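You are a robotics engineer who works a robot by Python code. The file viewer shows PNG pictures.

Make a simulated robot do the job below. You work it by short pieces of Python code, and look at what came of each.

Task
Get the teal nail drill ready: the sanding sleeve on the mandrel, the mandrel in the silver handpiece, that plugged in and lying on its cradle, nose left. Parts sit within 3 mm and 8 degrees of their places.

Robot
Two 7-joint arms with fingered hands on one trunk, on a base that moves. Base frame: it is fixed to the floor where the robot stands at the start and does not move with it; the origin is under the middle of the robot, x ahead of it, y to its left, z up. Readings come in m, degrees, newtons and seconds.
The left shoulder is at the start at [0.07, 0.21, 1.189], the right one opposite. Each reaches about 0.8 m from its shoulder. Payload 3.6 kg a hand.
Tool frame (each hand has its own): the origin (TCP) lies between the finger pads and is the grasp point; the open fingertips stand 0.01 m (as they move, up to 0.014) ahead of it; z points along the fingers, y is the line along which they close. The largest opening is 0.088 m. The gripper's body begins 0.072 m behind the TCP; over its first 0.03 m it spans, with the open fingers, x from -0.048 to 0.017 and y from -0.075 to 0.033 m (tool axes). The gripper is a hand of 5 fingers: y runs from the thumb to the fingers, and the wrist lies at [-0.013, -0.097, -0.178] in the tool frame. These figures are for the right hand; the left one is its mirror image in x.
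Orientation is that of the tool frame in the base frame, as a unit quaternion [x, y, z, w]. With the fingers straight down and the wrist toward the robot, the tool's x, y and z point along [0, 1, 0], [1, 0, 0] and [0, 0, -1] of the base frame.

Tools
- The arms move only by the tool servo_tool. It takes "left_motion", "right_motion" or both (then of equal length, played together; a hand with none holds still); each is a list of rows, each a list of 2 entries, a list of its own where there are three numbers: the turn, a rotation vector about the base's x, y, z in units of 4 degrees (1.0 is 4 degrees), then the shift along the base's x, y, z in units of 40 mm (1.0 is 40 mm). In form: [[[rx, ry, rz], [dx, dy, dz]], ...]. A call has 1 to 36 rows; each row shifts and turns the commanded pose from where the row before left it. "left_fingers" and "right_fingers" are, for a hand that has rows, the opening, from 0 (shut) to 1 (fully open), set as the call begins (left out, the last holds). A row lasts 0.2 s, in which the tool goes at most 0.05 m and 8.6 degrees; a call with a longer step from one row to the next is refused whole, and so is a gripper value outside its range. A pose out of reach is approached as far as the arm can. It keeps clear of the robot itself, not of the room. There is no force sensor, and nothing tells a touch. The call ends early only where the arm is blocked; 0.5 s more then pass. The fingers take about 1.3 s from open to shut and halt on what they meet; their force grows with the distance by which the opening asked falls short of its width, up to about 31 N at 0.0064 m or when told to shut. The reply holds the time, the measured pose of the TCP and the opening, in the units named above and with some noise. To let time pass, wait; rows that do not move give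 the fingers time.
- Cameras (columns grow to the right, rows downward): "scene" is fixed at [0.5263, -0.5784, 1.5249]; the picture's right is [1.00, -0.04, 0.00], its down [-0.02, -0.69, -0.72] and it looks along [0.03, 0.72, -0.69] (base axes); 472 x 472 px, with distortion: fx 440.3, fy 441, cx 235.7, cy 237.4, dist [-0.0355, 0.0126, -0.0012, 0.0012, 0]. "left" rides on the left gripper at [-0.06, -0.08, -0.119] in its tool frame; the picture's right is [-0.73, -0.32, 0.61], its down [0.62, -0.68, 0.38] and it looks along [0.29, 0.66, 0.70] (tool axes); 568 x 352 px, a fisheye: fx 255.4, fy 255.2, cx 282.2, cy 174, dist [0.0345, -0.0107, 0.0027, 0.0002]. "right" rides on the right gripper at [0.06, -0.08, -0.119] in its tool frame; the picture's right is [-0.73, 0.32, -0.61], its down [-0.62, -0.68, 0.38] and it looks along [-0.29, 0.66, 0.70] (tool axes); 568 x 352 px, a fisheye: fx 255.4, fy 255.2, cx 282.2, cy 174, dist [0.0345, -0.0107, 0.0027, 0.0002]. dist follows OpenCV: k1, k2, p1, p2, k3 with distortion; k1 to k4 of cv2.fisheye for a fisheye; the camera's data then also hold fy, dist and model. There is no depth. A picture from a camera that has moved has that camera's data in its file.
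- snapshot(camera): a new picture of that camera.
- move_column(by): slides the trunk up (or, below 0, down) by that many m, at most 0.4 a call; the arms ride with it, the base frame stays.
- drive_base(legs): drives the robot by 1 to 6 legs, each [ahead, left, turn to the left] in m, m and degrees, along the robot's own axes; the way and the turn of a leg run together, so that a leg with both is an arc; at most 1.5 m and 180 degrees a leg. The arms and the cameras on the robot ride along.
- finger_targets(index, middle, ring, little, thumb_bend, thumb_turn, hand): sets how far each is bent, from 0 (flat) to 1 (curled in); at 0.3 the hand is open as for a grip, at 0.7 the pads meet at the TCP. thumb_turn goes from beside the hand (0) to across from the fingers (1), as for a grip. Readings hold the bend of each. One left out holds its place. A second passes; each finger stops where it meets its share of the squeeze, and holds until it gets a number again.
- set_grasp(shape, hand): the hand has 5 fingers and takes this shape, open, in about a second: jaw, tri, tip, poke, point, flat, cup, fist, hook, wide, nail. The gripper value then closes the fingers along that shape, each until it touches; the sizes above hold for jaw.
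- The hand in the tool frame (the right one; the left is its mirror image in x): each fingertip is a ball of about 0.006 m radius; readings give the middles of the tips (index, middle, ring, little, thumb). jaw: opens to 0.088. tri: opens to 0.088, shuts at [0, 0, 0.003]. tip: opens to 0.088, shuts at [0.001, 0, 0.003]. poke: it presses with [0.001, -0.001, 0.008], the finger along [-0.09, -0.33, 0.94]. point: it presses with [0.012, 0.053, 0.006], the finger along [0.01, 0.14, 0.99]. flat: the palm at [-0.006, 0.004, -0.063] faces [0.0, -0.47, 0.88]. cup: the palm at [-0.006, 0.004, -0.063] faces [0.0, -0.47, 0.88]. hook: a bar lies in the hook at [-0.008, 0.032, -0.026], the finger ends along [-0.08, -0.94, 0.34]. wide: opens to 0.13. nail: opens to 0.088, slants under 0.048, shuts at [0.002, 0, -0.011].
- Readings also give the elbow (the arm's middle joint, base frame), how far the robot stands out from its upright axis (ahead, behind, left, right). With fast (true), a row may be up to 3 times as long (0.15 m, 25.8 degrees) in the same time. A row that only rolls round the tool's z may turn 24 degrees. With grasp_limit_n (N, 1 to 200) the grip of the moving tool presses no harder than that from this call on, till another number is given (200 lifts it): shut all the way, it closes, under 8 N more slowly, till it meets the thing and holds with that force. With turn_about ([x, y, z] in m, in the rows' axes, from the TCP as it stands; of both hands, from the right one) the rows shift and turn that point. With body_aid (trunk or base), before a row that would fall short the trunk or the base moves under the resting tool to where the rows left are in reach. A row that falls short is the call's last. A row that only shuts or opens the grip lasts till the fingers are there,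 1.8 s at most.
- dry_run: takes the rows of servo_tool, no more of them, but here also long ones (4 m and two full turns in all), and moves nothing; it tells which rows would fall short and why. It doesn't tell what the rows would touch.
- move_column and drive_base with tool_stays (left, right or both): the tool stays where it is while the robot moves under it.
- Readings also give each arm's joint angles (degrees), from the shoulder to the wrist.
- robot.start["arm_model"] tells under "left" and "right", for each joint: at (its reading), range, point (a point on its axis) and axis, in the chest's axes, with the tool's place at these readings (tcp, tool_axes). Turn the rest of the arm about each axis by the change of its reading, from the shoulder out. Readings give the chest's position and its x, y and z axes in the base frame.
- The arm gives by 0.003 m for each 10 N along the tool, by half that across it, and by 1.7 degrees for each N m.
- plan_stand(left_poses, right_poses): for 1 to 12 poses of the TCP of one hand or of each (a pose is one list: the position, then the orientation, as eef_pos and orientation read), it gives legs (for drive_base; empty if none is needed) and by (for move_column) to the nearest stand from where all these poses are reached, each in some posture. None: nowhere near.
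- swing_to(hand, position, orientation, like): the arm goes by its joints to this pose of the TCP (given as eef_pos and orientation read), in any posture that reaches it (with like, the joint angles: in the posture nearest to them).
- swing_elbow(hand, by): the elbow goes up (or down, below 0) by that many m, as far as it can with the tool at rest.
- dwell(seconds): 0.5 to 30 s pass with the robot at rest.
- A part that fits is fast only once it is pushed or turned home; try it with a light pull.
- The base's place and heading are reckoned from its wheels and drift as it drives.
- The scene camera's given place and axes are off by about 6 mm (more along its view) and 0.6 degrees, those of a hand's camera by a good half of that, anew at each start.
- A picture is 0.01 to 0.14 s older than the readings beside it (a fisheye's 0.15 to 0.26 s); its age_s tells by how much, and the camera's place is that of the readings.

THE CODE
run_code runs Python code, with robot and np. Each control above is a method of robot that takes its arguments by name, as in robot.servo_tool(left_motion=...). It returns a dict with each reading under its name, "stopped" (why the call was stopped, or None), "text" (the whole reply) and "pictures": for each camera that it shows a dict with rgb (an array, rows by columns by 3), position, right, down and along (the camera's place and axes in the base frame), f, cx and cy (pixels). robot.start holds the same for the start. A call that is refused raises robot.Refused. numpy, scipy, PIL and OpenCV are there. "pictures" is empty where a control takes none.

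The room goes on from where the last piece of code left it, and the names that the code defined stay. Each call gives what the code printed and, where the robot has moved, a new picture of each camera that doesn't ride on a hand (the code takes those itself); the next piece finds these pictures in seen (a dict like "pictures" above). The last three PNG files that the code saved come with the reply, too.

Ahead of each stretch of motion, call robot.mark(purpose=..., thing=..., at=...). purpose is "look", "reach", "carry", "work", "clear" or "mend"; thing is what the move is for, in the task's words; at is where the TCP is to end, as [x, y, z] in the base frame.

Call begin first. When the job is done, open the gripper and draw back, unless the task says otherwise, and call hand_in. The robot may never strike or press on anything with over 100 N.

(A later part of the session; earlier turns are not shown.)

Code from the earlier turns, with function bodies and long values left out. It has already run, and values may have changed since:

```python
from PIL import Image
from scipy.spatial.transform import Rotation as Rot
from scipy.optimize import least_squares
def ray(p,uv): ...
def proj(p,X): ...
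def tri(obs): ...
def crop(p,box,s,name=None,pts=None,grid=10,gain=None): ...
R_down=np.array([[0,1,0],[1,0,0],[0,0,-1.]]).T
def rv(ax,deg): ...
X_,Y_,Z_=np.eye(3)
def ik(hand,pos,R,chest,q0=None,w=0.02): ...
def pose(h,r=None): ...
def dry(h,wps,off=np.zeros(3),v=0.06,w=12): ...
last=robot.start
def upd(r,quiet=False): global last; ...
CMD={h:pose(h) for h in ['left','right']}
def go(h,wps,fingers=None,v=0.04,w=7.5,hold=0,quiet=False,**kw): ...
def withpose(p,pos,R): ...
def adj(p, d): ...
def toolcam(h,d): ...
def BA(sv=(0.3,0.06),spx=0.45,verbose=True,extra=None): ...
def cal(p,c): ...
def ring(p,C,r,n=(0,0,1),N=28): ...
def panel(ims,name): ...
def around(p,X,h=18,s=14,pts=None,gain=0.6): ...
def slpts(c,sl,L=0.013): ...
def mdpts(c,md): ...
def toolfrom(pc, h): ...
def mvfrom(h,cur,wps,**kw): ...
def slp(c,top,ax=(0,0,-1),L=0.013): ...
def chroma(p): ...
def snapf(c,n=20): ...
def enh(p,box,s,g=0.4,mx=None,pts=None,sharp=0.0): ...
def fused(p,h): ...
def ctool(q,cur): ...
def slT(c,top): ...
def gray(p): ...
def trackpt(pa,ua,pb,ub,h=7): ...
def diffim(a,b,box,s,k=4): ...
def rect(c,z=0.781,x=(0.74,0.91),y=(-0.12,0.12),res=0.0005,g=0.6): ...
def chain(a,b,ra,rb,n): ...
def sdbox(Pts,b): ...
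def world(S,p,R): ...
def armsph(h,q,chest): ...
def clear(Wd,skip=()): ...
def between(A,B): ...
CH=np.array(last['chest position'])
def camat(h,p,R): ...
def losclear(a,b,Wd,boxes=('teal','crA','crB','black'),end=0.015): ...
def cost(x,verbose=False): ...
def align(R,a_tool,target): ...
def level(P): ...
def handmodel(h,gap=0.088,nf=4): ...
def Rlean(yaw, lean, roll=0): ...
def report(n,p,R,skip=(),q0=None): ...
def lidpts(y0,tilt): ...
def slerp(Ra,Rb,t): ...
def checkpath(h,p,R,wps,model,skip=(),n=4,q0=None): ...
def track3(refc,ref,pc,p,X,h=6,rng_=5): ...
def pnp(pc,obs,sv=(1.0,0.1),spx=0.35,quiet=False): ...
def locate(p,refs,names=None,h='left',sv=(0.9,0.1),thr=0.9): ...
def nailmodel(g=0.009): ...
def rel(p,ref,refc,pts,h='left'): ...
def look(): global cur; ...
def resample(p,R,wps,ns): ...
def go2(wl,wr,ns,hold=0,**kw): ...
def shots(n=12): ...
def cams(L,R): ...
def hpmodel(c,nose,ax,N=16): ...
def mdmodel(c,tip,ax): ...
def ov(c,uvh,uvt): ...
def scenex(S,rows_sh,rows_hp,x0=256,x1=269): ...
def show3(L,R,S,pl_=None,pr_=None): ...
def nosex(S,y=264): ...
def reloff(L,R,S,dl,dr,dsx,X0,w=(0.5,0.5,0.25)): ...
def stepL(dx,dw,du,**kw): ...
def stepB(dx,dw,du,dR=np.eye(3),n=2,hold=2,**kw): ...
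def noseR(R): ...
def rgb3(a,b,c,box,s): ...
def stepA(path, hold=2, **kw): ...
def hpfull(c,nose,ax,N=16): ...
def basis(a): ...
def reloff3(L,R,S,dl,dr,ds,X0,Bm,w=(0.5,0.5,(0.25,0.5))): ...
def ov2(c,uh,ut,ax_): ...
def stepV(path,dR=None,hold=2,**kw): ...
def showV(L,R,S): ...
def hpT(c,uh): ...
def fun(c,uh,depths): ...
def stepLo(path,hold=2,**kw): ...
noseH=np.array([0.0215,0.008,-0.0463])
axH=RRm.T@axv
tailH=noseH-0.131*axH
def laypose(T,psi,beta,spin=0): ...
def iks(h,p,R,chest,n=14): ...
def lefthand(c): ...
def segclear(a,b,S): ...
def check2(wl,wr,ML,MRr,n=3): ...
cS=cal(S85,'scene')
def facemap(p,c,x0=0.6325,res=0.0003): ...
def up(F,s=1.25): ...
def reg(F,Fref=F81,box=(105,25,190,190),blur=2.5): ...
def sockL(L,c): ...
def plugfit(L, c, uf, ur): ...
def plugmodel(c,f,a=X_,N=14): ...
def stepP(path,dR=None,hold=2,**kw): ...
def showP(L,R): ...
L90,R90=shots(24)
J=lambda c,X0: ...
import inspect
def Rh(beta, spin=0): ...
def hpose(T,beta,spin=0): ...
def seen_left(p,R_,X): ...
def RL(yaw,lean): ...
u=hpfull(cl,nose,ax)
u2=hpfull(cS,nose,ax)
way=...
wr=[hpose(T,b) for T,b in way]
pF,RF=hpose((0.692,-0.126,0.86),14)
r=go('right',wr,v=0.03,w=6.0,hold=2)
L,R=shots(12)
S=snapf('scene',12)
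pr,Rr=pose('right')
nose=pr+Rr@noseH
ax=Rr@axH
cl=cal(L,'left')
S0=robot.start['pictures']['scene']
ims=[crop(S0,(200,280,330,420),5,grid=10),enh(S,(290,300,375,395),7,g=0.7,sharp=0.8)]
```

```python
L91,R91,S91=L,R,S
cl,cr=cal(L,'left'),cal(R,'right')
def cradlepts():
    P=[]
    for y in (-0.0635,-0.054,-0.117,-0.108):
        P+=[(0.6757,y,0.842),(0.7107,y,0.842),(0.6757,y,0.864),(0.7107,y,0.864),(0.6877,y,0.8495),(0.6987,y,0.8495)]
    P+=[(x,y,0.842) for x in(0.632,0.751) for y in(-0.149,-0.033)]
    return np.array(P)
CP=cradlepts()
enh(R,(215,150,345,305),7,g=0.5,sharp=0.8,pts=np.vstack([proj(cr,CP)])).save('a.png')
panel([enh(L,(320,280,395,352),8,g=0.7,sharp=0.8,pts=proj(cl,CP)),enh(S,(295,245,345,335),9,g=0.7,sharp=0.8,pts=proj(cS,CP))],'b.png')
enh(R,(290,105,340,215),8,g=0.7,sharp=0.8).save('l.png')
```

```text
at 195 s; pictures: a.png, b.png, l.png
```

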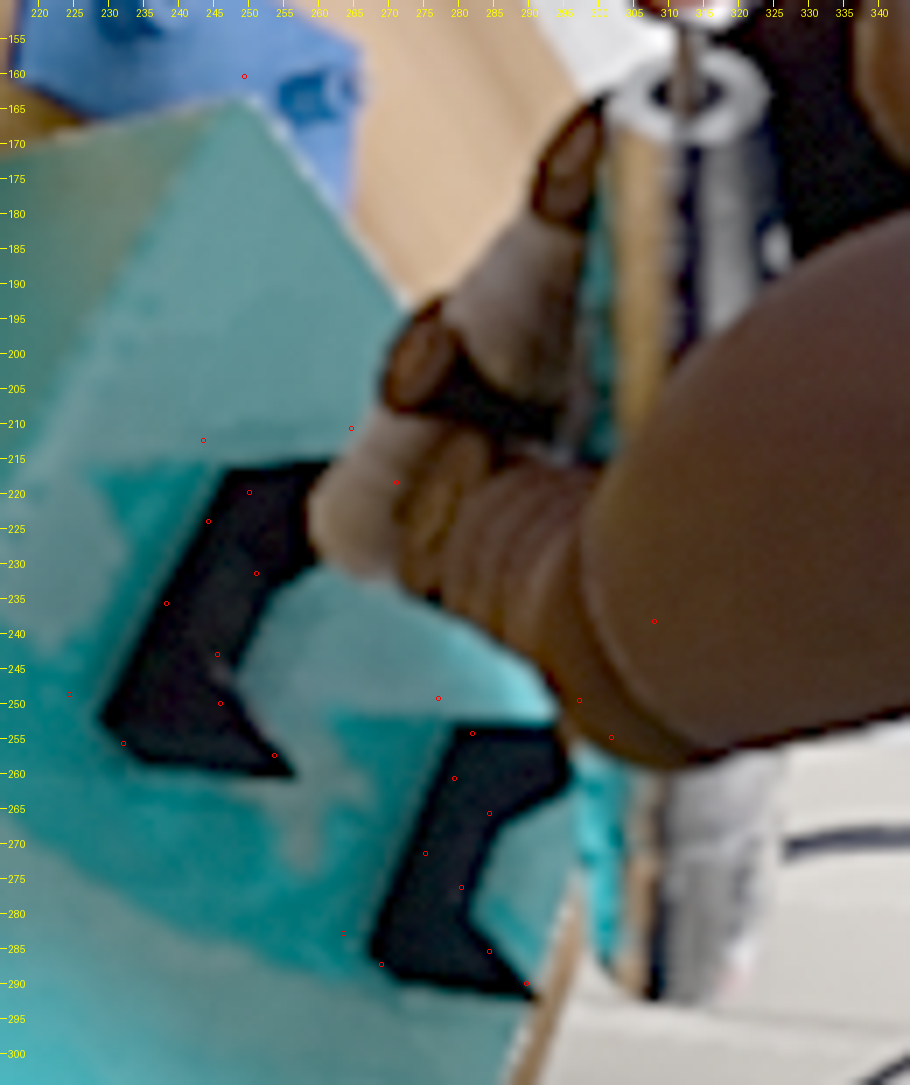

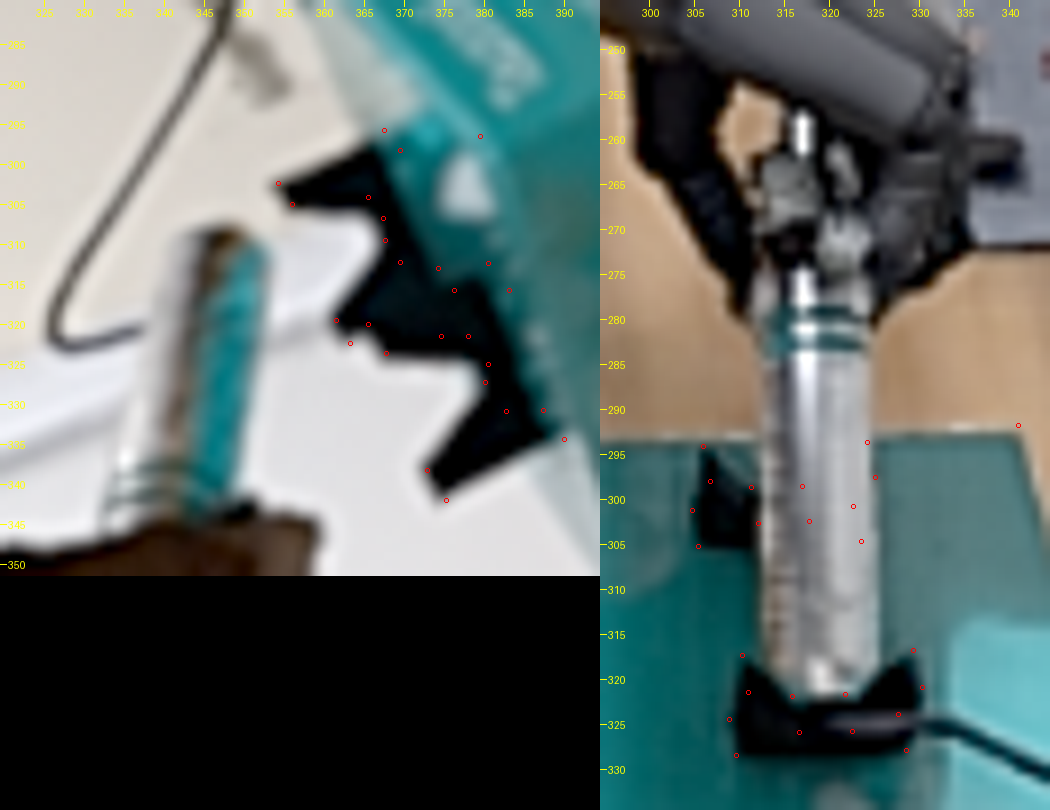

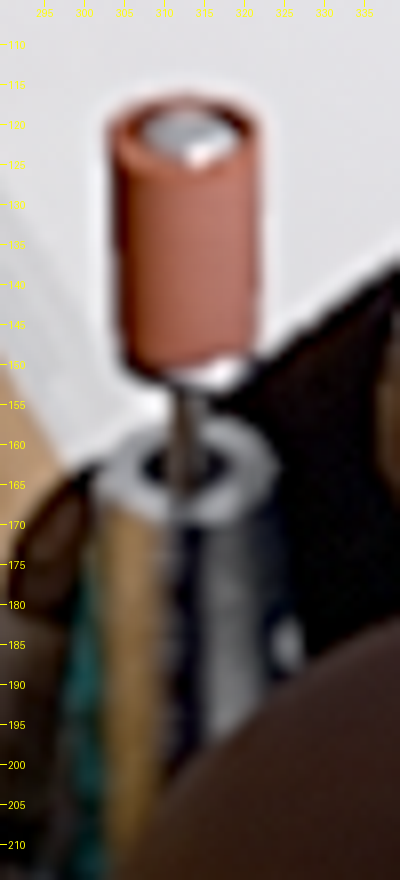

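```python
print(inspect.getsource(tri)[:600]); print([n for n in ('ray','Rc','unproj') if n in globals()])
def movecam(c,x):
    d=dict(c);Rr_=Rot.from_rotvec(x[3:]).as_matrix()
    d['position']=np.array(c['position'])+x[:3]
    for k in('right','down','along'): d[k]=Rr_@np.array(c[k])
    return d
def regcam(c,P,U,sp=0.003,sr=0.4,px=0.7):
    P=np.array(P,float);U=np.array(U,float)
    f=lambda x:np.r_[((proj(movecam(c,x),P)-U)/px).ravel(),x[:3]/sp,x[3:]/np.radians(sr)]
    s=least_squares(f,np.zeros(6));print('cam shift mm',(s.x[:3]*1000).round(1),'deg',np.degrees(s.x[3:]).round(2),'res',np.abs(proj(movecam(c,s.x),P)-U).max().round(1));return movecam(c,s.x),s.x
PR=[(0.6757,-0.054,0.842),(0.7107,-0.054,0.842),(0.6757,-0.0635,0.864),(0.6877,-0.0635,0.8495),(0.6987,-0.0635,0.8495),(0.6757,-0.117,0.864),(0.6877,-0.117,0.8495),(0.6987,-0.117,0.8495),(0.7107,-0.108,0.842),(0.6757,-0.108,0.842),(0.751,-0.033,0.842)]
UR=[(228.3,252.3),(246.3,216.3),(257,260.7),(247.7,245.8),(253.3,233.8),(291.7,292.4),(281.3,279.3),(285.5,267.7),(279.3,252.6),(267,285.5),(249.3,163)]
cr2,xr=regcam(cr,PR,UR)
print(proj(cl,CP).round(1)[:24])
```

```text
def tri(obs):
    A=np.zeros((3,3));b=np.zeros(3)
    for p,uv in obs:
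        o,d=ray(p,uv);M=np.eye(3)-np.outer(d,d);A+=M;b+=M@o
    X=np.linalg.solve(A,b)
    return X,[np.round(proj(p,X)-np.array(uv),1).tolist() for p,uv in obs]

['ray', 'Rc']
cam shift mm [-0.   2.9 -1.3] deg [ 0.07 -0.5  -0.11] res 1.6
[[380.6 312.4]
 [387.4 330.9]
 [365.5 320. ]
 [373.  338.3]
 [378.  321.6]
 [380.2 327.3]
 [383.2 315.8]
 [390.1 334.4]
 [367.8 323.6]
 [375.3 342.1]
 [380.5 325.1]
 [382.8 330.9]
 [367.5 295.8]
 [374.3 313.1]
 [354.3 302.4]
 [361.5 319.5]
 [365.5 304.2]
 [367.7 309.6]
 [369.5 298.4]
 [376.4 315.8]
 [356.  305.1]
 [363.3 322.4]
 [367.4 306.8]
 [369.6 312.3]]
at 195 s; pictures: none, as the robot has not moved
```

```python
PL=[(0.6757,-0.117,0.864),(0.7107,-0.054,0.864),(0.6757,-0.054,0.864),(0.7107,-0.117,0.864),(0.7107,-0.054,0.842),(0.6757,-0.117,0.842),(0.6877,-0.054,0.8495)]
print(proj(cl,np.array(PL)).round(1))
UL=[(353.3,302.9),(374.7,342.1),(367.2,324),(360.7,319.7),(389.3,334.6),(366.3,297.2),(379.3,325.3)]
cl2,xl=regcam(cl,PL,UL)
PS=[(0.6757,-0.108,0.864),(0.7107,-0.108,0.864),(0.6757,-0.117,0.842),(0.7107,-0.117,0.842),(0.6757,-0.0635,0.842),(0.6757,-0.054,0.864),(0.751,-0.033,0.842)]
print(proj(cS,np.array(PS)).round(1))
US=[(310.3,317.6),(329.2,317.0),(309.6,328.6),(328.8,328.2),(305.4,305.5),(306,294.1),(341,292.5)]
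cS2,xs=regcam(cS,PS,US,sp=0.001,sr=0.05)
def linedist(c,uv,P,a):
    o,d=ray(c,uv);n=np.cross(d,a);n/=np.linalg.norm(n);return (P-o)@n
def axis_from(x): 
    a=np.array([x[0],1,x[1]]);return a/np.linalg.norm(a)
def fitHP(pts,edges,x0,rb=0.0105):
    def f(x):
        n=x[:3];a=axis_from(x[3:5]);r_=[]
        for c,s,uv,w in pts: r_+=list((proj(c,n-s*a)-np.array(uv))*w)
        for c,u1,u2,w in edges: r_.append((linedist(c,u1,n,a)+linedist(c,u2,n,a))/2*1000*w)
        return np.array(r_)
    s=least_squares(f,x0);print('res',f(s.x).round(1));a=axis_from(s.x[3:5]);n=s.x[:3]
    print('nose',n,'tail',n-0.131*a,'axis',a,'widths',[round(abs(linedist(c,u1,n,a)-linedist(c,u2,n,a))*1000,1) for c,u1,u2,w in edges]);return n,a
n_,a_=fitHP([(cr2,0,(313,163.3),0.5),(cr2,-0.022,(312.6,121),0.4),(cS2,0.131,(319.3,321.5),0.7),(cl2,0.131,(346.5,313.5),0.3),(cr2,0.131,(311,282.5),0.3)],
   [(cr2,(296.7,270),(325.5,270),0.6),(cl2,(336.6,325),(351,327),0.7),(cl2,(333.2,340),(348.6,341),0.7),(cS2,(312.3,300),(324.6,300),1),(cS2,(312.7,315),(325.3,315),1)],np.r_[nose,0.04,0.36])
print('model nose',nose,'tail',pr+Rr@tailH)
print('tool: nose',Rr.T@(n_-pr),'axis',Rr.T@a_,'tail',Rr.T@(n_-0.131*a_-pr))
panel([enh(L,(320,295,375,352),8,g=0.7,sharp=0.8,pts=hpfull(cl2,n_,a_)),enh(S,(305,265,335,335),9,g=0.7,sharp=0.8,pts=hpfull(cS2,n_,a_)),enh(R,(285,245,335,305),9,g=0.7,sharp=0.8,pts=hpfull(cr2,n_,a_))],'b.png')
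```

```text
[[354.3 302.4]
 [375.3 342.1]
 [367.8 323.6]
 [361.5 319.5]
 [390.1 334.4]
 [367.5 295.8]
 [380.5 325.1]]
cam shift mm [-0.6  1.2 -0.3] deg [ 0.2  -0.04 -0.04] res 0.9
[[310.3 317.3]
 [329.4 316.8]
 [309.6 328.5]
 [328.5 327.9]
 [305.5 305.2]
 [306.  294.1]
 [341.  291.8]]
cam shift mm [0.  0.2 0.2] deg [ 0.01 -0.    0.  ] res 0.5
res [ 0.  -0.1 -0.   0.2 -0.  -0.7  0.4 -0.9  0.2  0.3  0.4 -0.5  0.  -0.1  0.1]
nose [ 0.695  -0.005   0.9314] tail [ 0.688  -0.1235  0.8759] axis [0.0535 0.9042 0.4236] widths [np.float64(22.0), np.float64(20.7), np.float64(20.4), np.float64(21.9), np.float64(22.1)]
model nose [ 0.6968 -0.0071  0.9263] tail [ 0.6909 -0.1299  0.8809]
tool: nose [ 0.0218  0.0061 -0.0519] axis [ 0.7193  0.0522 -0.6927] tail [-0.0724 -0.0007  0.0389]
at 195 s; pictures: b.png
```

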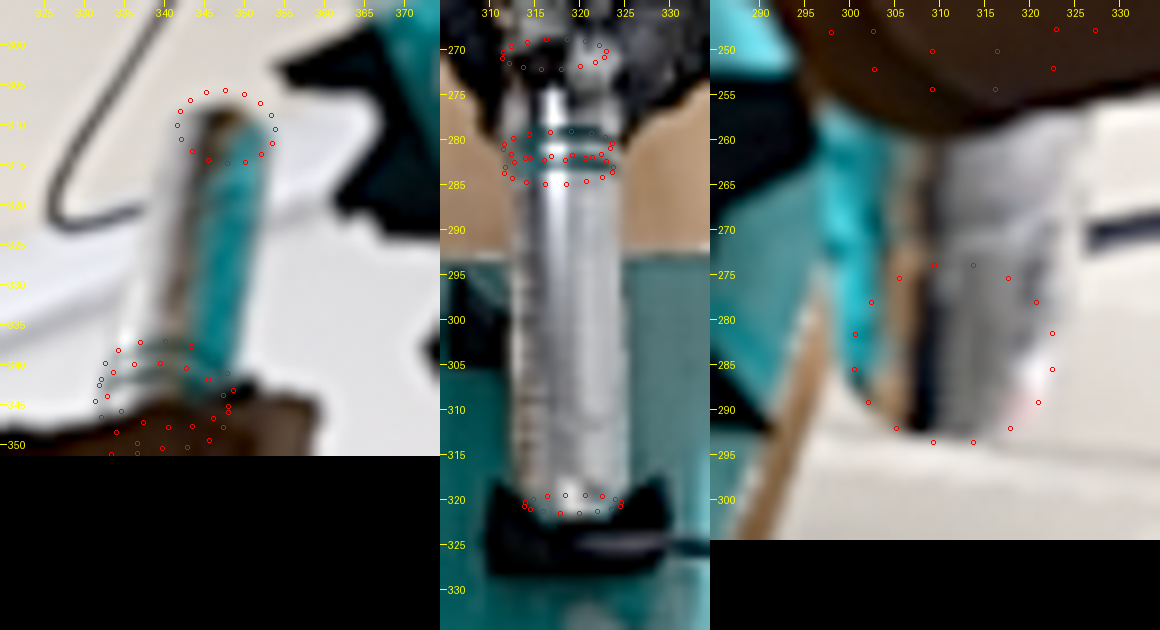

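```python
dlt=np.array([0.0,0.0025,-0.001])   # true hand minus reading, relative to the cradle
tailT=Rr.T@(n_-0.131*a_-pr-dlt);axT=Rr.T@a_
print(tailT,axT)
def crdist(P,y0,y1):
    # distance of points to a V block (sampled)
    xs_=np.linspace(-0.0175,0.0175,71);zs=np.interp(np.abs(xs_),[0,0.0055,0.0175],[0.8495,0.8495,0.864])
    G=np.array([(0.6932+x,y,z) for x,zt_ in zip(xs_,zs) for y in np.linspace(y0,y1,5) for z in np.linspace(0.842,zt_,8)])
    return np.linalg.norm(P[:,None]-G[None],axis=2).min(1)
sweep={'idx':[(0.0049,-0.004,-0.0017),(0.005,0.006,0.003),(0.005,0.013,0.0055),(0.005,0.021,0.007)],'mid':[(-0.0079,-0.0004,-0.0042),(-0.009,0.006,0.003),(-0.009,0.013,0.0055),(-0.009,0.021,0.007)],'th':[(0.0004,0.0055,-0.0044),(0,-0.007,0.003),(0,-0.014,0.005),(0,-0.022,0.006)]}
def relpose(yt,beta,xt=0.6925,yaw=0,lift=0.0):
    R_=rv(Z_,yaw)@rv(X_,beta-np.degrees(np.arctan2(-axT[2],axT[0])))@R_down
    zt_=0.8605+0.011*(1/np.cos(np.radians(beta))-1)-(-0.117-yt)*np.tan(np.radians(beta))+lift
    return np.array([xt,yt,zt_])-R_@tailT,R_   # true hand pose
for yt in(-0.124,-0.127,-0.130):
  for beta in(10,12,14,16,18):
    p,R_=relpose(yt,beta);o={}
    for k,v in sweep.items():
        P=np.array(v)@R_.T+p;rad=0.0072 if k=='th' else 0.006
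        o[k]=(round((sdbox(P,((0.632,-0.149,0.78),(0.751,-0.033,0.842))).min()-rad)*1000,1),round((crdist(P,-0.0635,-0.054).min()-rad)*1000,1))
    q,e,an,mg,el=ik('right',p-dlt,R_,CH,last['right_joint angles'])
    print(yt,beta,p.round(4),o,'m',round(mg),'fall',round((-0.054-(-0.117))*np.tan(np.radians(beta))*1000))
```

```text
[-0.0751 -0.0007  0.0387] [ 0.7193  0.0522 -0.6927]
-0.124 10 [ 0.6932 -0.0401  0.8497] {'idx': (np.float64(-6.9), np.float64(8.7)), 'mid': (np.float64(0.9), np.float64(-2.5)), 'th': (np.float64(-4.5), np.float64(4.0))} m 4 fall 11
-0.124 12 [ 0.6932 -0.0398  0.8524] {'idx': (np.float64(-4.2), np.float64(9.2)), 'mid': (np.float64(3.3), np.float64(-2.2)), 'th': (np.float64(-1.9), np.float64(4.4))} m 5 fall 13
-0.124 14 [ 0.6932 -0.0396  0.8552] {'idx': (np.float64(-1.3), np.float64(9.7)), 'mid': (np.float64(5.6), np.float64(-2.0)), 'th': (np.float64(0.8), np.float64(4.8))} m 6 fall 16
-0.124 16 [ 0.6932 -0.0395  0.858 ] {'idx': (np.float64(1.5), np.float64(10.1)), 'mid': (np.float64(8.0), np.float64(-1.9)), 'th': (np.float64(3.5), np.float64(5.0))} m 7 fall 18
-0.124 18 [ 0.6932 -0.0395  0.8608] {'idx': (np.float64(4.3), np.float64(10.3)), 'mid': (np.float64(10.4), np.float64(-1.9)), 'th': (np.float64(6.2), np.float64(5.1))} m 8 fall 20
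-0.127 10 [ 0.6932 -0.0431  0.8491] {'idx': (np.float64(-7.5), np.float64(5.8)), 'mid': (np.float64(0.4), np.float64(-5.3)), 'th': (np.float64(-5.0), np.float64(1.0))} m 4 fall 11
-0.127 12 [ 0.6932 -0.0428  0.8518] {'idx': (np.float64(-4.8), np.float64(6.4)), 'mid': (np.float64(2.6), np.float64(-5.2)), 'th': (np.float64(-2.5), np.float64(1.4))} m 5 fall 13
-0.127 14 [ 0.6932 -0.0426  0.8545] {'idx': (np.float64(-2.1), np.float64(6.8)), 'mid': (np.float64(4.9), np.float64(-5.1)), 'th': (np.float64(0.1), np.float64(1.7))} m 6 fall 16
-0.127 16 [ 0.6932 -0.0425  0.8571] {'idx': (np.float64(0.6), np.float64(7.1)), 'mid': (np.float64(7.2), np.float64(-5.0)), 'th': (np.float64(2.6), np.float64(2.0))} m 7 fall 18
-0.127 18 [ 0.6932 -0.0425  0.8598] {'idx': (np.float64(3.4), np.float64(7.4)), 'mid': (np.float64(9.5), np.float64(-5.0)), 'th': (np.float64(5.2), np.float64(2.1))} m 8 fall 20
-0.13 10 [ 0.6932 -0.0461  0.8486] {'idx': (np.float64(-8.0), np.float64(3.1)), 'mid': (np.float64(-0.2), np.float64(-5.8)), 'th': (np.float64(-5.6), np.float64(-2.0))} m 5 fall 11
-0.13 12 [ 0.6932 -0.0458  0.8512] {'idx': (np.float64(-5.4), np.float64(3.5)), 'mid': (np.float64(2.0), np.float64(-5.8)), 'th': (np.float64(-3.1), np.float64(-1.6))} m 6 fall 13
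-0.13 14 [ 0.6932 -0.0456  0.8537] {'idx': (np.float64(-2.8), np.float64(3.9)), 'mid': (np.float64(4.1), np.float64(-5.5)), 'th': (np.float64(-0.7), np.float64(-1.3))} m 7 fall 16
-0.13 16 [ 0.6932 -0.0455  0.8563] {'idx': (np.float64(-0.2), np.float64(4.3)), 'mid': (np.float64(6.3), np.float64(-5.3)), 'th': (np.float64(1.8), np.float64(-1.0))} m 8 fall 18
-0.13 18 [ 0.6932 -0.0455  0.8589] {'idx': (np.float64(2.4), np.float64(4.6)), 'mid': (np.float64(8.5), np.float64(-5.3)), 'th': (np.float64(4.3), np.float64(-0.9))} m 9 fall 20
at 195 s; pictures: none, as the robot has not moved
```

```python
dlt=np.array([0.0005,0.0028,-0.0007]);tailT=Rr.T@(n_-0.131*a_-pr-dlt)
pT,RT=relpose(-0.1238,16.5,xt=0.6922,lift=-0.0003)
pc,Rc_=CMD['right']
off=pc-(pr+dlt);dRr=Rc_@Rr.T
pcmd,Rcmd=pT+off,dRr@RT
p1,R1=relpose(-0.1238,19,xt=0.6922,lift=0.007)
print(pc,p1+off,pcmd)
robot.mark(purpose='carry',thing='silver handpiece onto its cradle',at=pcmd.round(3).tolist())
rows,p,Rn=resample(pc,Rc_,[(p1+off,dRr@R1),(pcmd,Rcmd)],[2,3]);rows+=[[[0,0,0],[0,0,0]]]*2
r=robot.servo_tool(right_motion=rows);upd(r,True);CMD['right']=(p,Rn);pm,Rm=pose('right')
print(r['time'],r['stopped'],pm,'err',np.round((pm-p)*1000,1),np.round(Rot.from_matrix(Rm@Rn.T).as_rotvec(degrees=True),2),r['right_finger_gap'],r['right_joint angles'],r['right_bend'])
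L,R=shots(12);S=snapf('scene',12)
cl2=movecam(cal(L,'left'),xl);cr2=movecam(cal(R,'right'),xr)
tl=pm+dlt+Rm@tailT;a_=Rm@axT;n_=tl+0.131*a_;print(tl,n_)
enh(R,(200,150,345,320),6,g=0.5,sharp=0.8,pts=np.vstack([proj(cr2,CP),hpfull(cr2,n_,a_)])).save('a.png')
panel([enh(L,(330,280,400,352),8,g=0.7,sharp=0.8,pts=hpfull(cl2,n_,a_)),enh(S,(292,255,345,340),9,g=0.7,sharp=0.8,pts=hpfull(cS2,n_,a_))],'b.png')
```

```text
[ 0.6898 -0.0425  0.89  ] [ 0.694  -0.0419  0.8709] [ 0.694  -0.0418  0.8601]
196.8 None [ 0.6952 -0.0407  0.8604] err [1.2 1.1 0.3] [ 0.4   0.06 -0.08] 0.0092 [104.1, -5.7, -123.6, 77.6, 69.6, -78.4, 79.9] [0.75, 0.75, 0.95, 0.96, 0.8, 1.0]
[ 0.6943 -0.1227  0.8595] [0.7013 0.0026 0.8969]
at 197 s; pictures: scene, a.png, b.png
```

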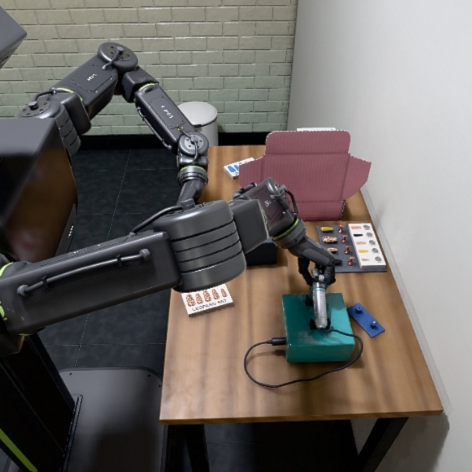

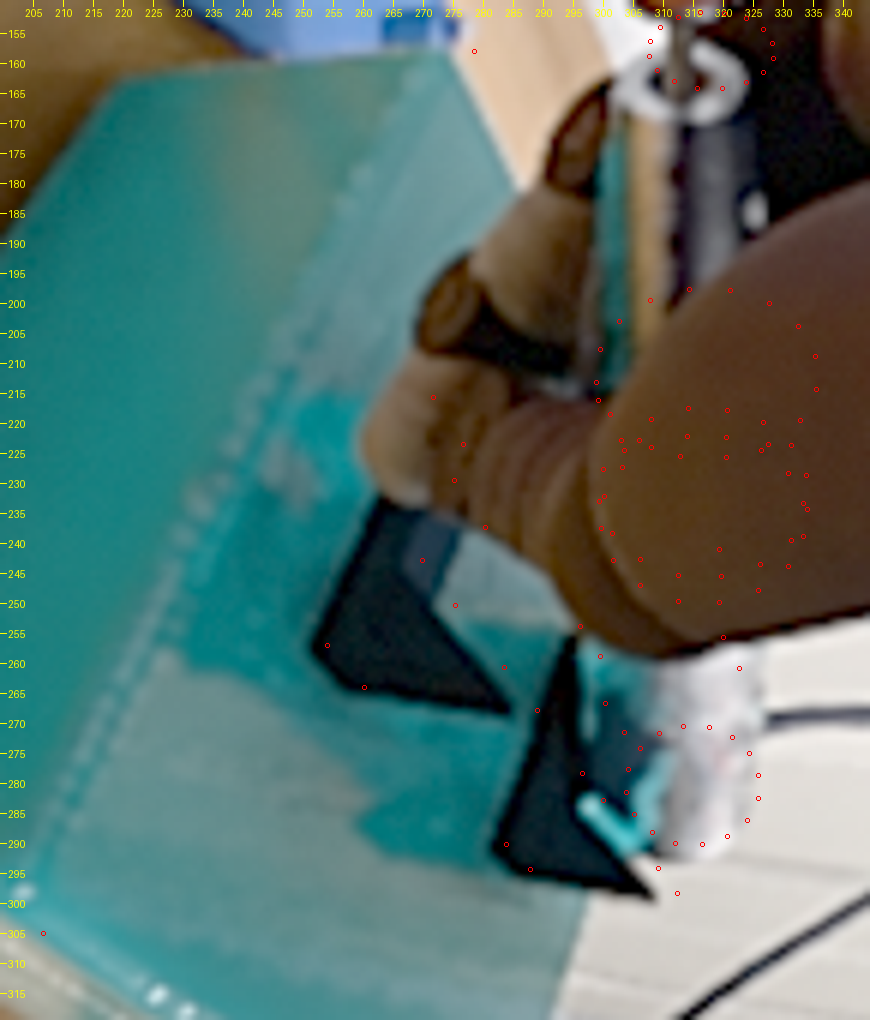

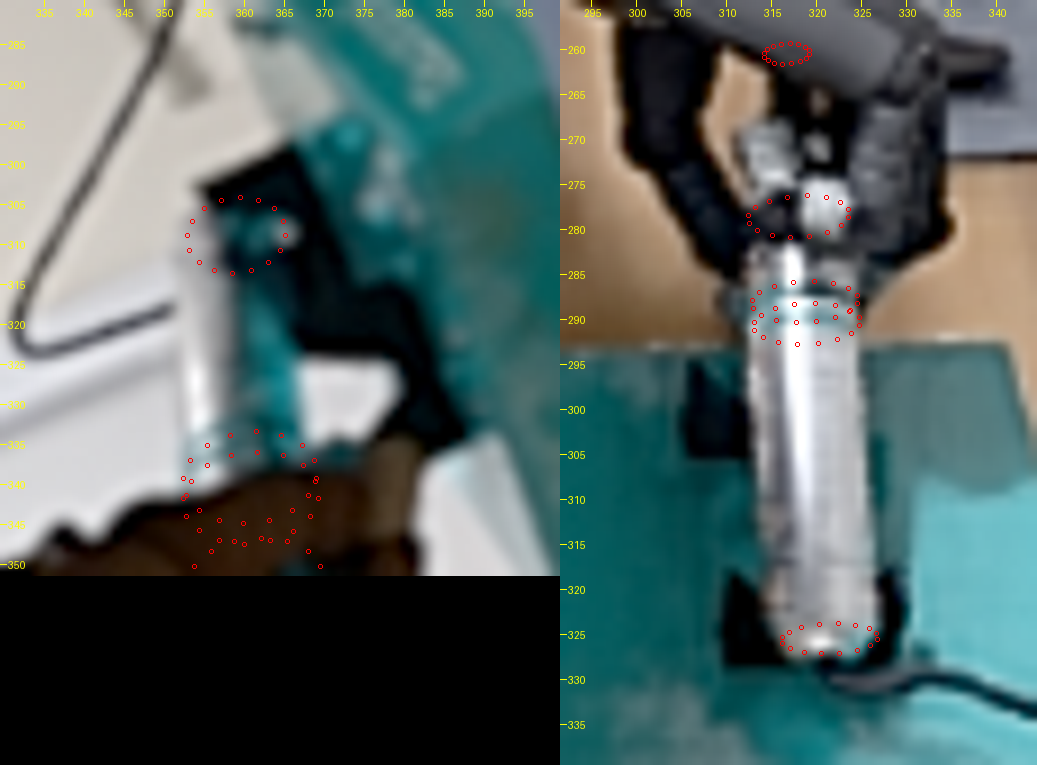

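```python
L92,R92,S92=L,R,S
cr=cal(R,'right');pr,Rr=pose('right')
PR=[(0.6757,-0.054,0.842),(0.6757,-0.0635,0.842),(0.6757,-0.0635,0.864),(0.6877,-0.054,0.8495),(0.6877,-0.0635,0.8495),(0.6757,-0.108,0.842),(0.6757,-0.117,0.842),(0.6757,-0.117,0.864),(0.7107,-0.108,0.842),(0.751,-0.033,0.842)]
UR=[(251,257.7),(257.5,264.7),(285,268.6),(266.3,243.7),(271.3,250),(281,290.7),(285.3,295.2),(309,299.5),(294,255),(274.5,158)]
cr2,xr2=regcam(cr,PR,UR)
tip=pr+Rr@np.array([0,0,0]);d2=xr2[:3]+np.cross(xr2[3:],tip-cr['position']);print('delta',d2)
cl2,xl2=regcam(cal(L,'left'),PL,UL)
n_,a_=fitHP([(cr2,0,(313,162.8),0.5),(cS2,0.131,(320.8,326.3),0.7),(cr2,0.131,(312,282),0.3)],
   [(cr2,(297.5,270),(326,270),0.6),(cl2,(351.7,326),(366.8,326),0.7),(cS2,(312.8,300),(325.2,300),1),(cS2,(313.7,315),(326.3,315),1)],np.r_[n_,0.05,0.3])
print('beta',np.degrees(np.arcsin(a_[2])))
for y in(-0.117,-0.108,-0.0635,-0.054):
    P=n_+(y-n_[1])/a_[1]*a_;print(y,P)
for k,v in sweep.items():
    P=np.array(v)@Rr.T+pr+d2;rad=0.0072 if k=='th' else 0.006
    print(k,P.round(4).tolist(),round((sdbox(P,((0.632,-0.149,0.78),(0.751,-0.033,0.842))).min()-rad)*1000,1),round((crdist(P,-0.0635,-0.054).min()-rad)*1000,1))
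panel([enh(R,(275,240,335,310),9,g=0.45,sharp=0.8,pts=hpfull(cr2,n_,a_)),enh(L,(345,295,385,345),12,g=0.4,sharp=0.8,pts=hpfull(cl2,n_,a_))],'b.png')
```

```text
cam shift mm [1.2 1.5 0.9] deg [ 0.18 -0.44 -0.03] res 1.1
delta [0.0017 0.0018 0.0012]
cam shift mm [-0.6  1.1 -0.4] deg [ 0.21 -0.03 -0.04] res 0.9
res [ 0.1 -0.   0.1 -0.1  0.   0.2  0.3 -0.4 -0.2  0.1]
nose [0.6994 0.0012 0.897 ] tail [ 0.6931 -0.1241  0.8591] axis [0.0483 0.9561 0.289 ] widths [np.float64(21.9), np.float64(21.1), np.float64(22.6), np.float64(22.6)]
beta 16.80025915885338
-0.117 [ 0.6934 -0.117   0.8613]
-0.108 [ 0.6939 -0.108   0.864 ]
-0.0635 [ 0.6961 -0.0635  0.8774]
-0.054 [ 0.6966 -0.054   0.8803]
idx [[0.6929, -0.0338, 0.8608], [0.703, -0.0359, 0.8566], [0.71, -0.0371, 0.8544], [0.718, -0.0378, 0.8531]] 5.1 11.0
mid [[0.6965, -0.044, 0.8689], [0.7029, -0.0483, 0.8631], [0.7099, -0.0495, 0.8609], [0.7179, -0.0502, 0.8596]] 11.6 -1.4
th [[0.7024, -0.0366, 0.8653], [0.6899, -0.0403, 0.8589], [0.6829, -0.0412, 0.8571], [0.6749, -0.0417, 0.8562]] 7.0 5.3
at 197 s; pictures: b.png
```

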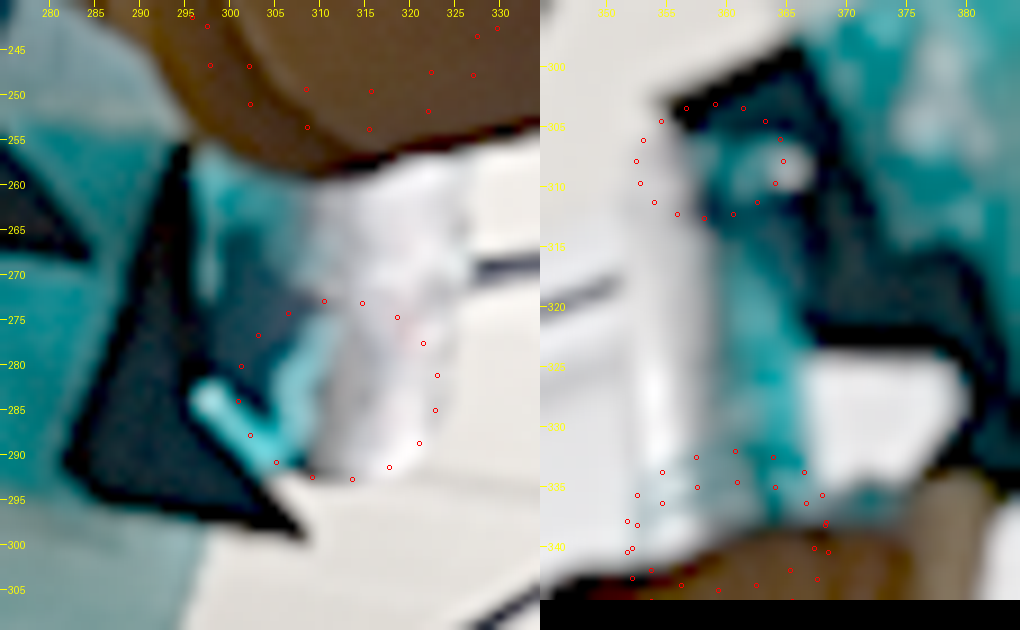

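```python
pc,Rc_=CMD['right'];T0=n_-0.131*a_
dR=rv(Z_,2.0)@rv(X_,-1.0)
pn=T0+dR@(pc-T0)+np.array([0,0.0003,-0.0013]);Rn=dR@Rc_
rows,p,Rn=resample(pc,Rc_,[(pn,Rn)],[2])
r=robot.servo_tool(right_motion=rows);upd(r,True);CMD['right']=(p,Rn);pm,Rm=pose('right')
print(r['time'],r['stopped'],pm,'err',np.round((pm-p)*1000,1),r['right_joint angles'])
if r['stopped'] is None:
    r=robot.servo_tool(right_motion=[[[0,0,0],[0,0,0]]]*3,right_fingers=0.36);upd(r,True);pm,Rm=pose('right')
    print(r['time'],r['stopped'],pm,'err',np.round((pm-p)*1000,1),r['right_finger_gap'],r['right_bend'],r['right_fingertips'])
L,R=shots(12);S=snapf('scene',12)
enh(R,(200,100,385,320),5,g=0.5,sharp=0.8).save('a.png')
panel([enh(L,(330,280,400,352),8,g=0.7,sharp=0.8),enh(S,(292,255,345,340),9,g=0.7,sharp=0.8)],'b.png')
```

```text
198.0 None [ 0.6925 -0.0408  0.8567] err [ 1.3  0.8 -0.6] [101.3, -4.5, -120.7, 78.3, 65.2, -81.0, 77.9]
203.5 None [ 0.6924 -0.041   0.8567] err [ 1.2  0.6 -0.6] 0.0097 [0.75, 0.74, 0.95, 0.96, 0.77, 1.0] [[0.0051, -0.0032, -0.0024], [-0.0083, 0.0005, -0.0037], [-0.0213, -0.0054, -0.0468], [-0.031, -0.0068, -0.0517], [-0.0004, 0.0061, -0.0032]]
at 209 s; pictures: scene, a.png, b.png
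```

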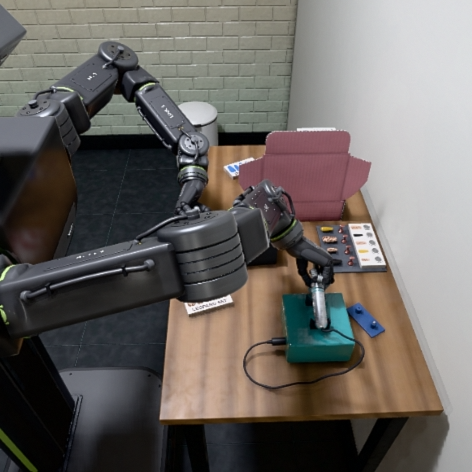

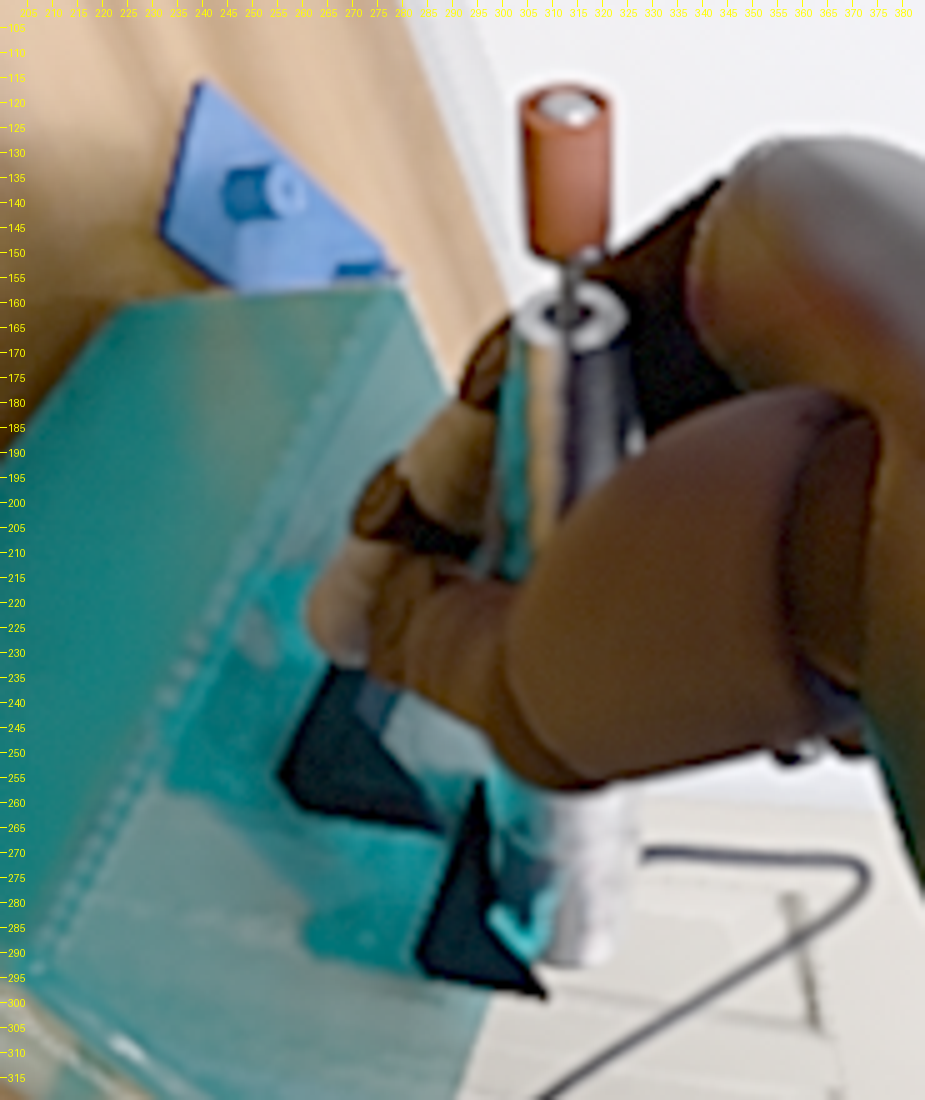

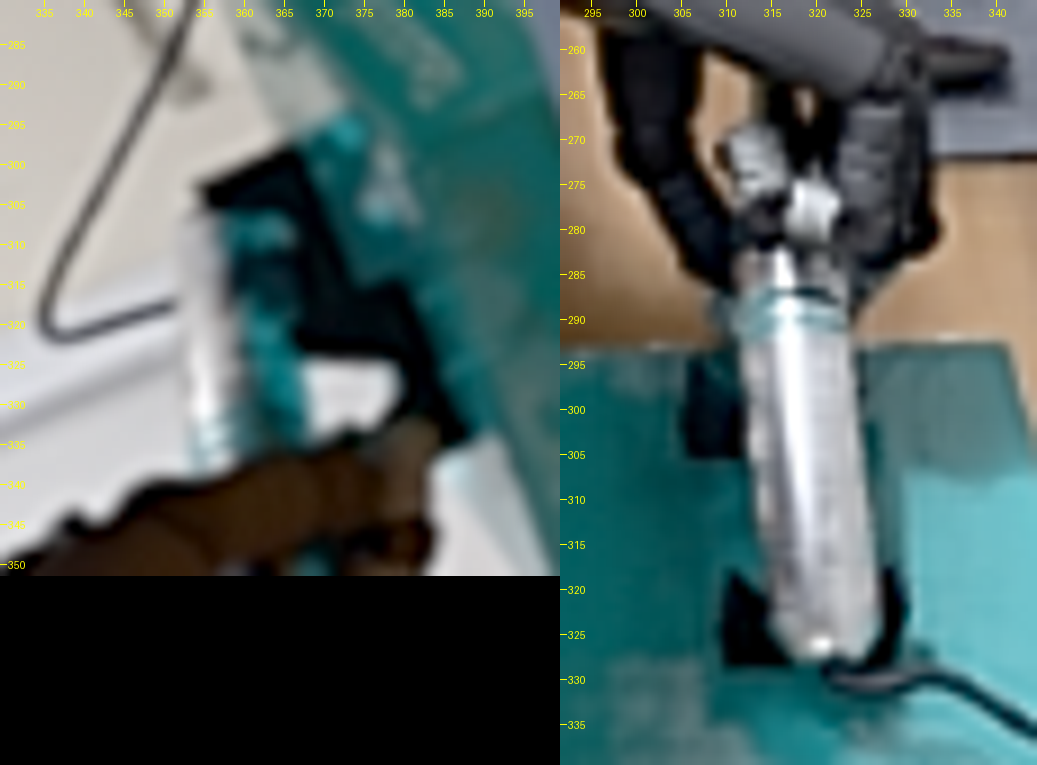

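```python
r=robot.snapshot(camera='right');print(r['text'])
L93,R93,S93=L,R,S
cr=cal(R,'right');pr,Rr=pose('right')
tips=np.array(last['right_fingertips'])@Rr.T+pr
u=proj(cr,tips);print(u)
panel([enh(R,(250,160,320,260),9,g=0.4,sharp=0.8,pts=u,mx=160),enh(R90,(250,160,320,260),9,g=0.5,sharp=0.8)],'a.png')
```

```text
taken
[[268.352  216.0419]
 [287.6995 223.1236]
 [354.3193 224.8983]
 [372.2071 234.435 ]
 [280.9243 209.1625]]
at 211 s; pictures: a.png
```

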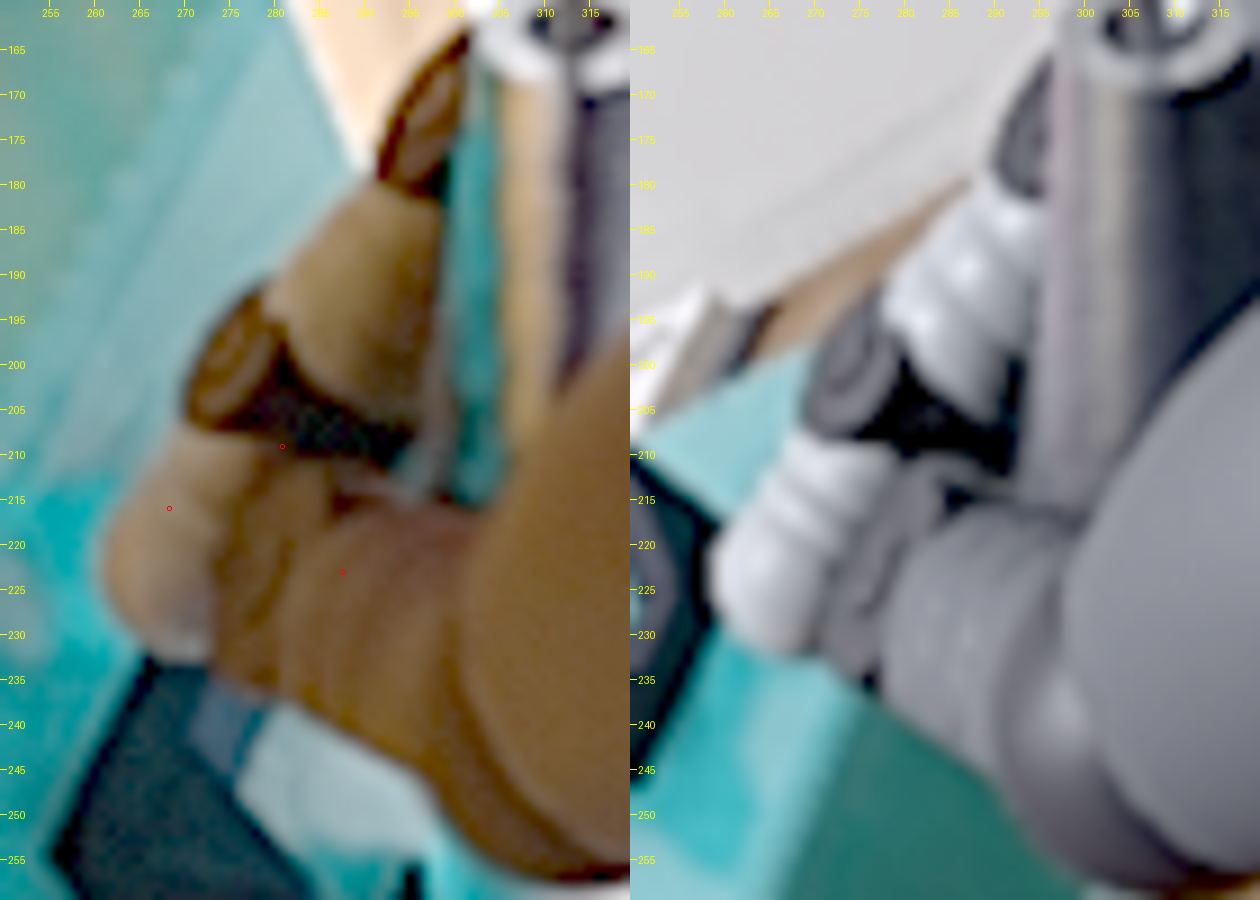

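```python
robot.mark(purpose='mend',thing='free the crossed fingers from the silver handpiece',at=pose('right')[0].round(3).tolist())
def ft(**kw):
    r=robot.finger_targets(hand='right',**kw);upd(r,True)
    print(r['time'],r['stopped'],r['right_bend'],r['right_finger_gap'],[r['right_fingertips'][i] for i in(0,1,4)],r['right_eef_pos']);return r
def look3(n=6):
    global L,R,S
    L,R=shots(n);S=snapf('scene',n)
    enh(R,(200,100,385,320),5,g=0.5,sharp=0.8).save('a.png')
    panel([enh(L,(330,280,400,352),8,g=0.7,sharp=0.8),enh(S,(292,255,345,340),9,g=0.7,sharp=0.8)],'b.png')
r=ft(middle=0.55,index=0.76,thumb_bend=0.79,thumb_turn=0.9)
look3(3)
```

```text
212.7 None [0.75, 0.55, 0.95, 0.96, 0.78, 1.0] 0.0 [[0.0056, -0.003, -0.0026], [-0.0089, 0.0224, 0.0038], [0.0021, 0.0072, -0.0028]] [0.6923, -0.0411, 0.8568]
at 213 s; pictures: scene, a.png, b.png
```

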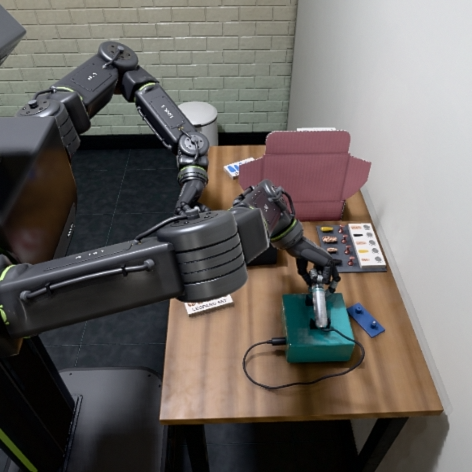

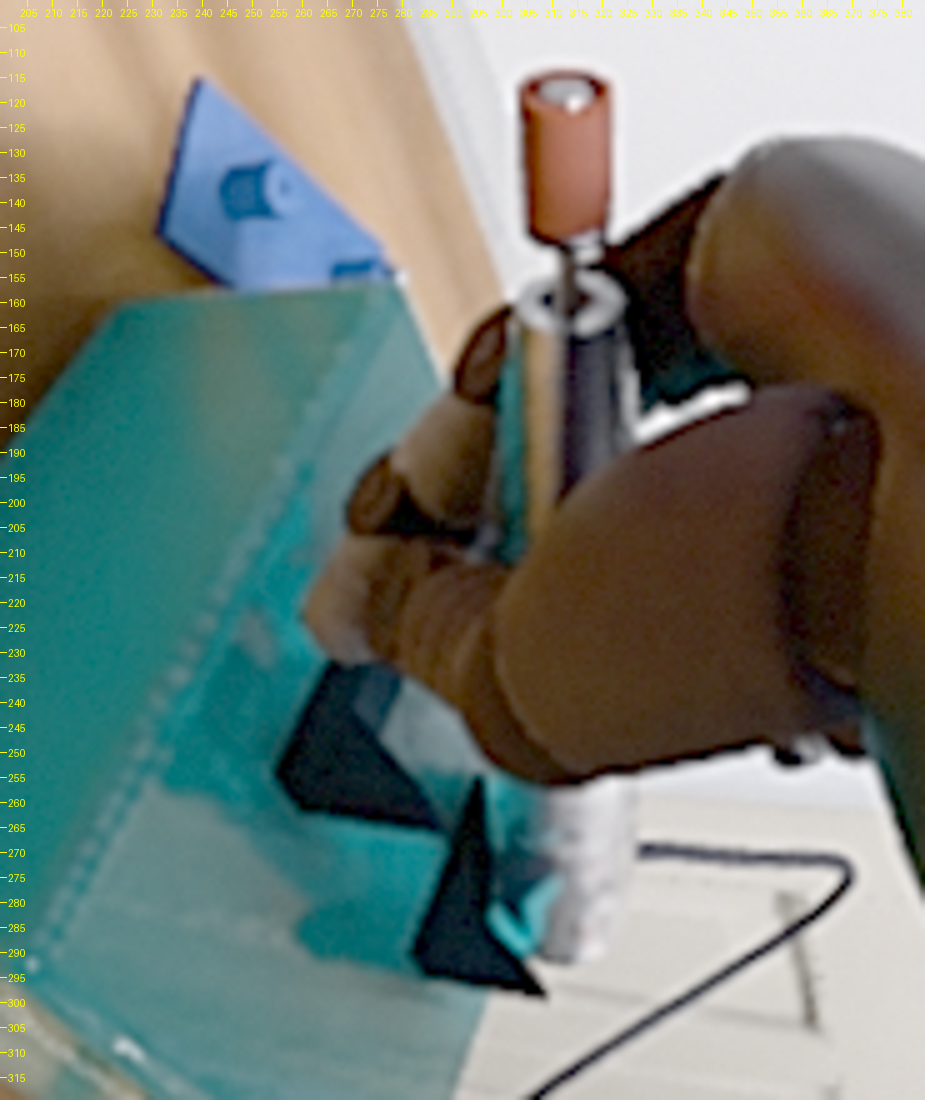

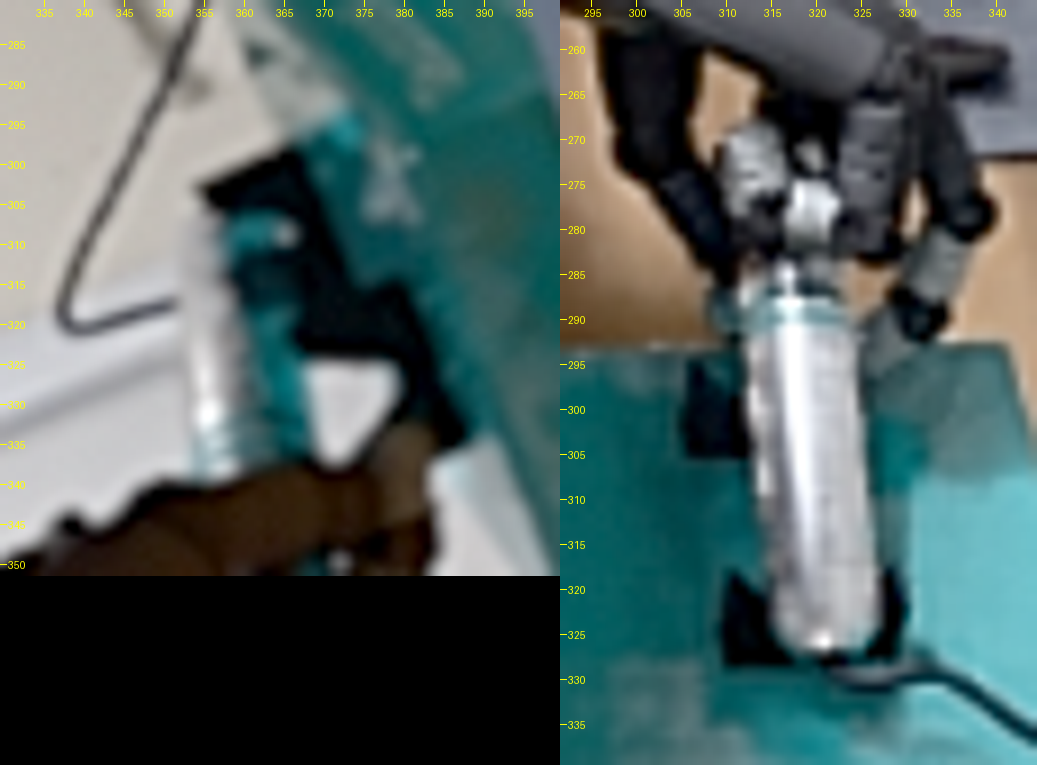

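```python
r=ft(thumb_bend=0.60,thumb_turn=1.0)
look3(3)
```

```text
214.2 None [0.76, 0.55, 0.95, 0.96, 0.6, 1.0] 0.0012 [[0.0052, -0.0037, -0.0049], [-0.0089, 0.0224, 0.0038], [-0.002, -0.0166, 0.0021]] [0.6924, -0.0409, 0.8567]
at 216 s; pictures: scene, a.png, b.png
```

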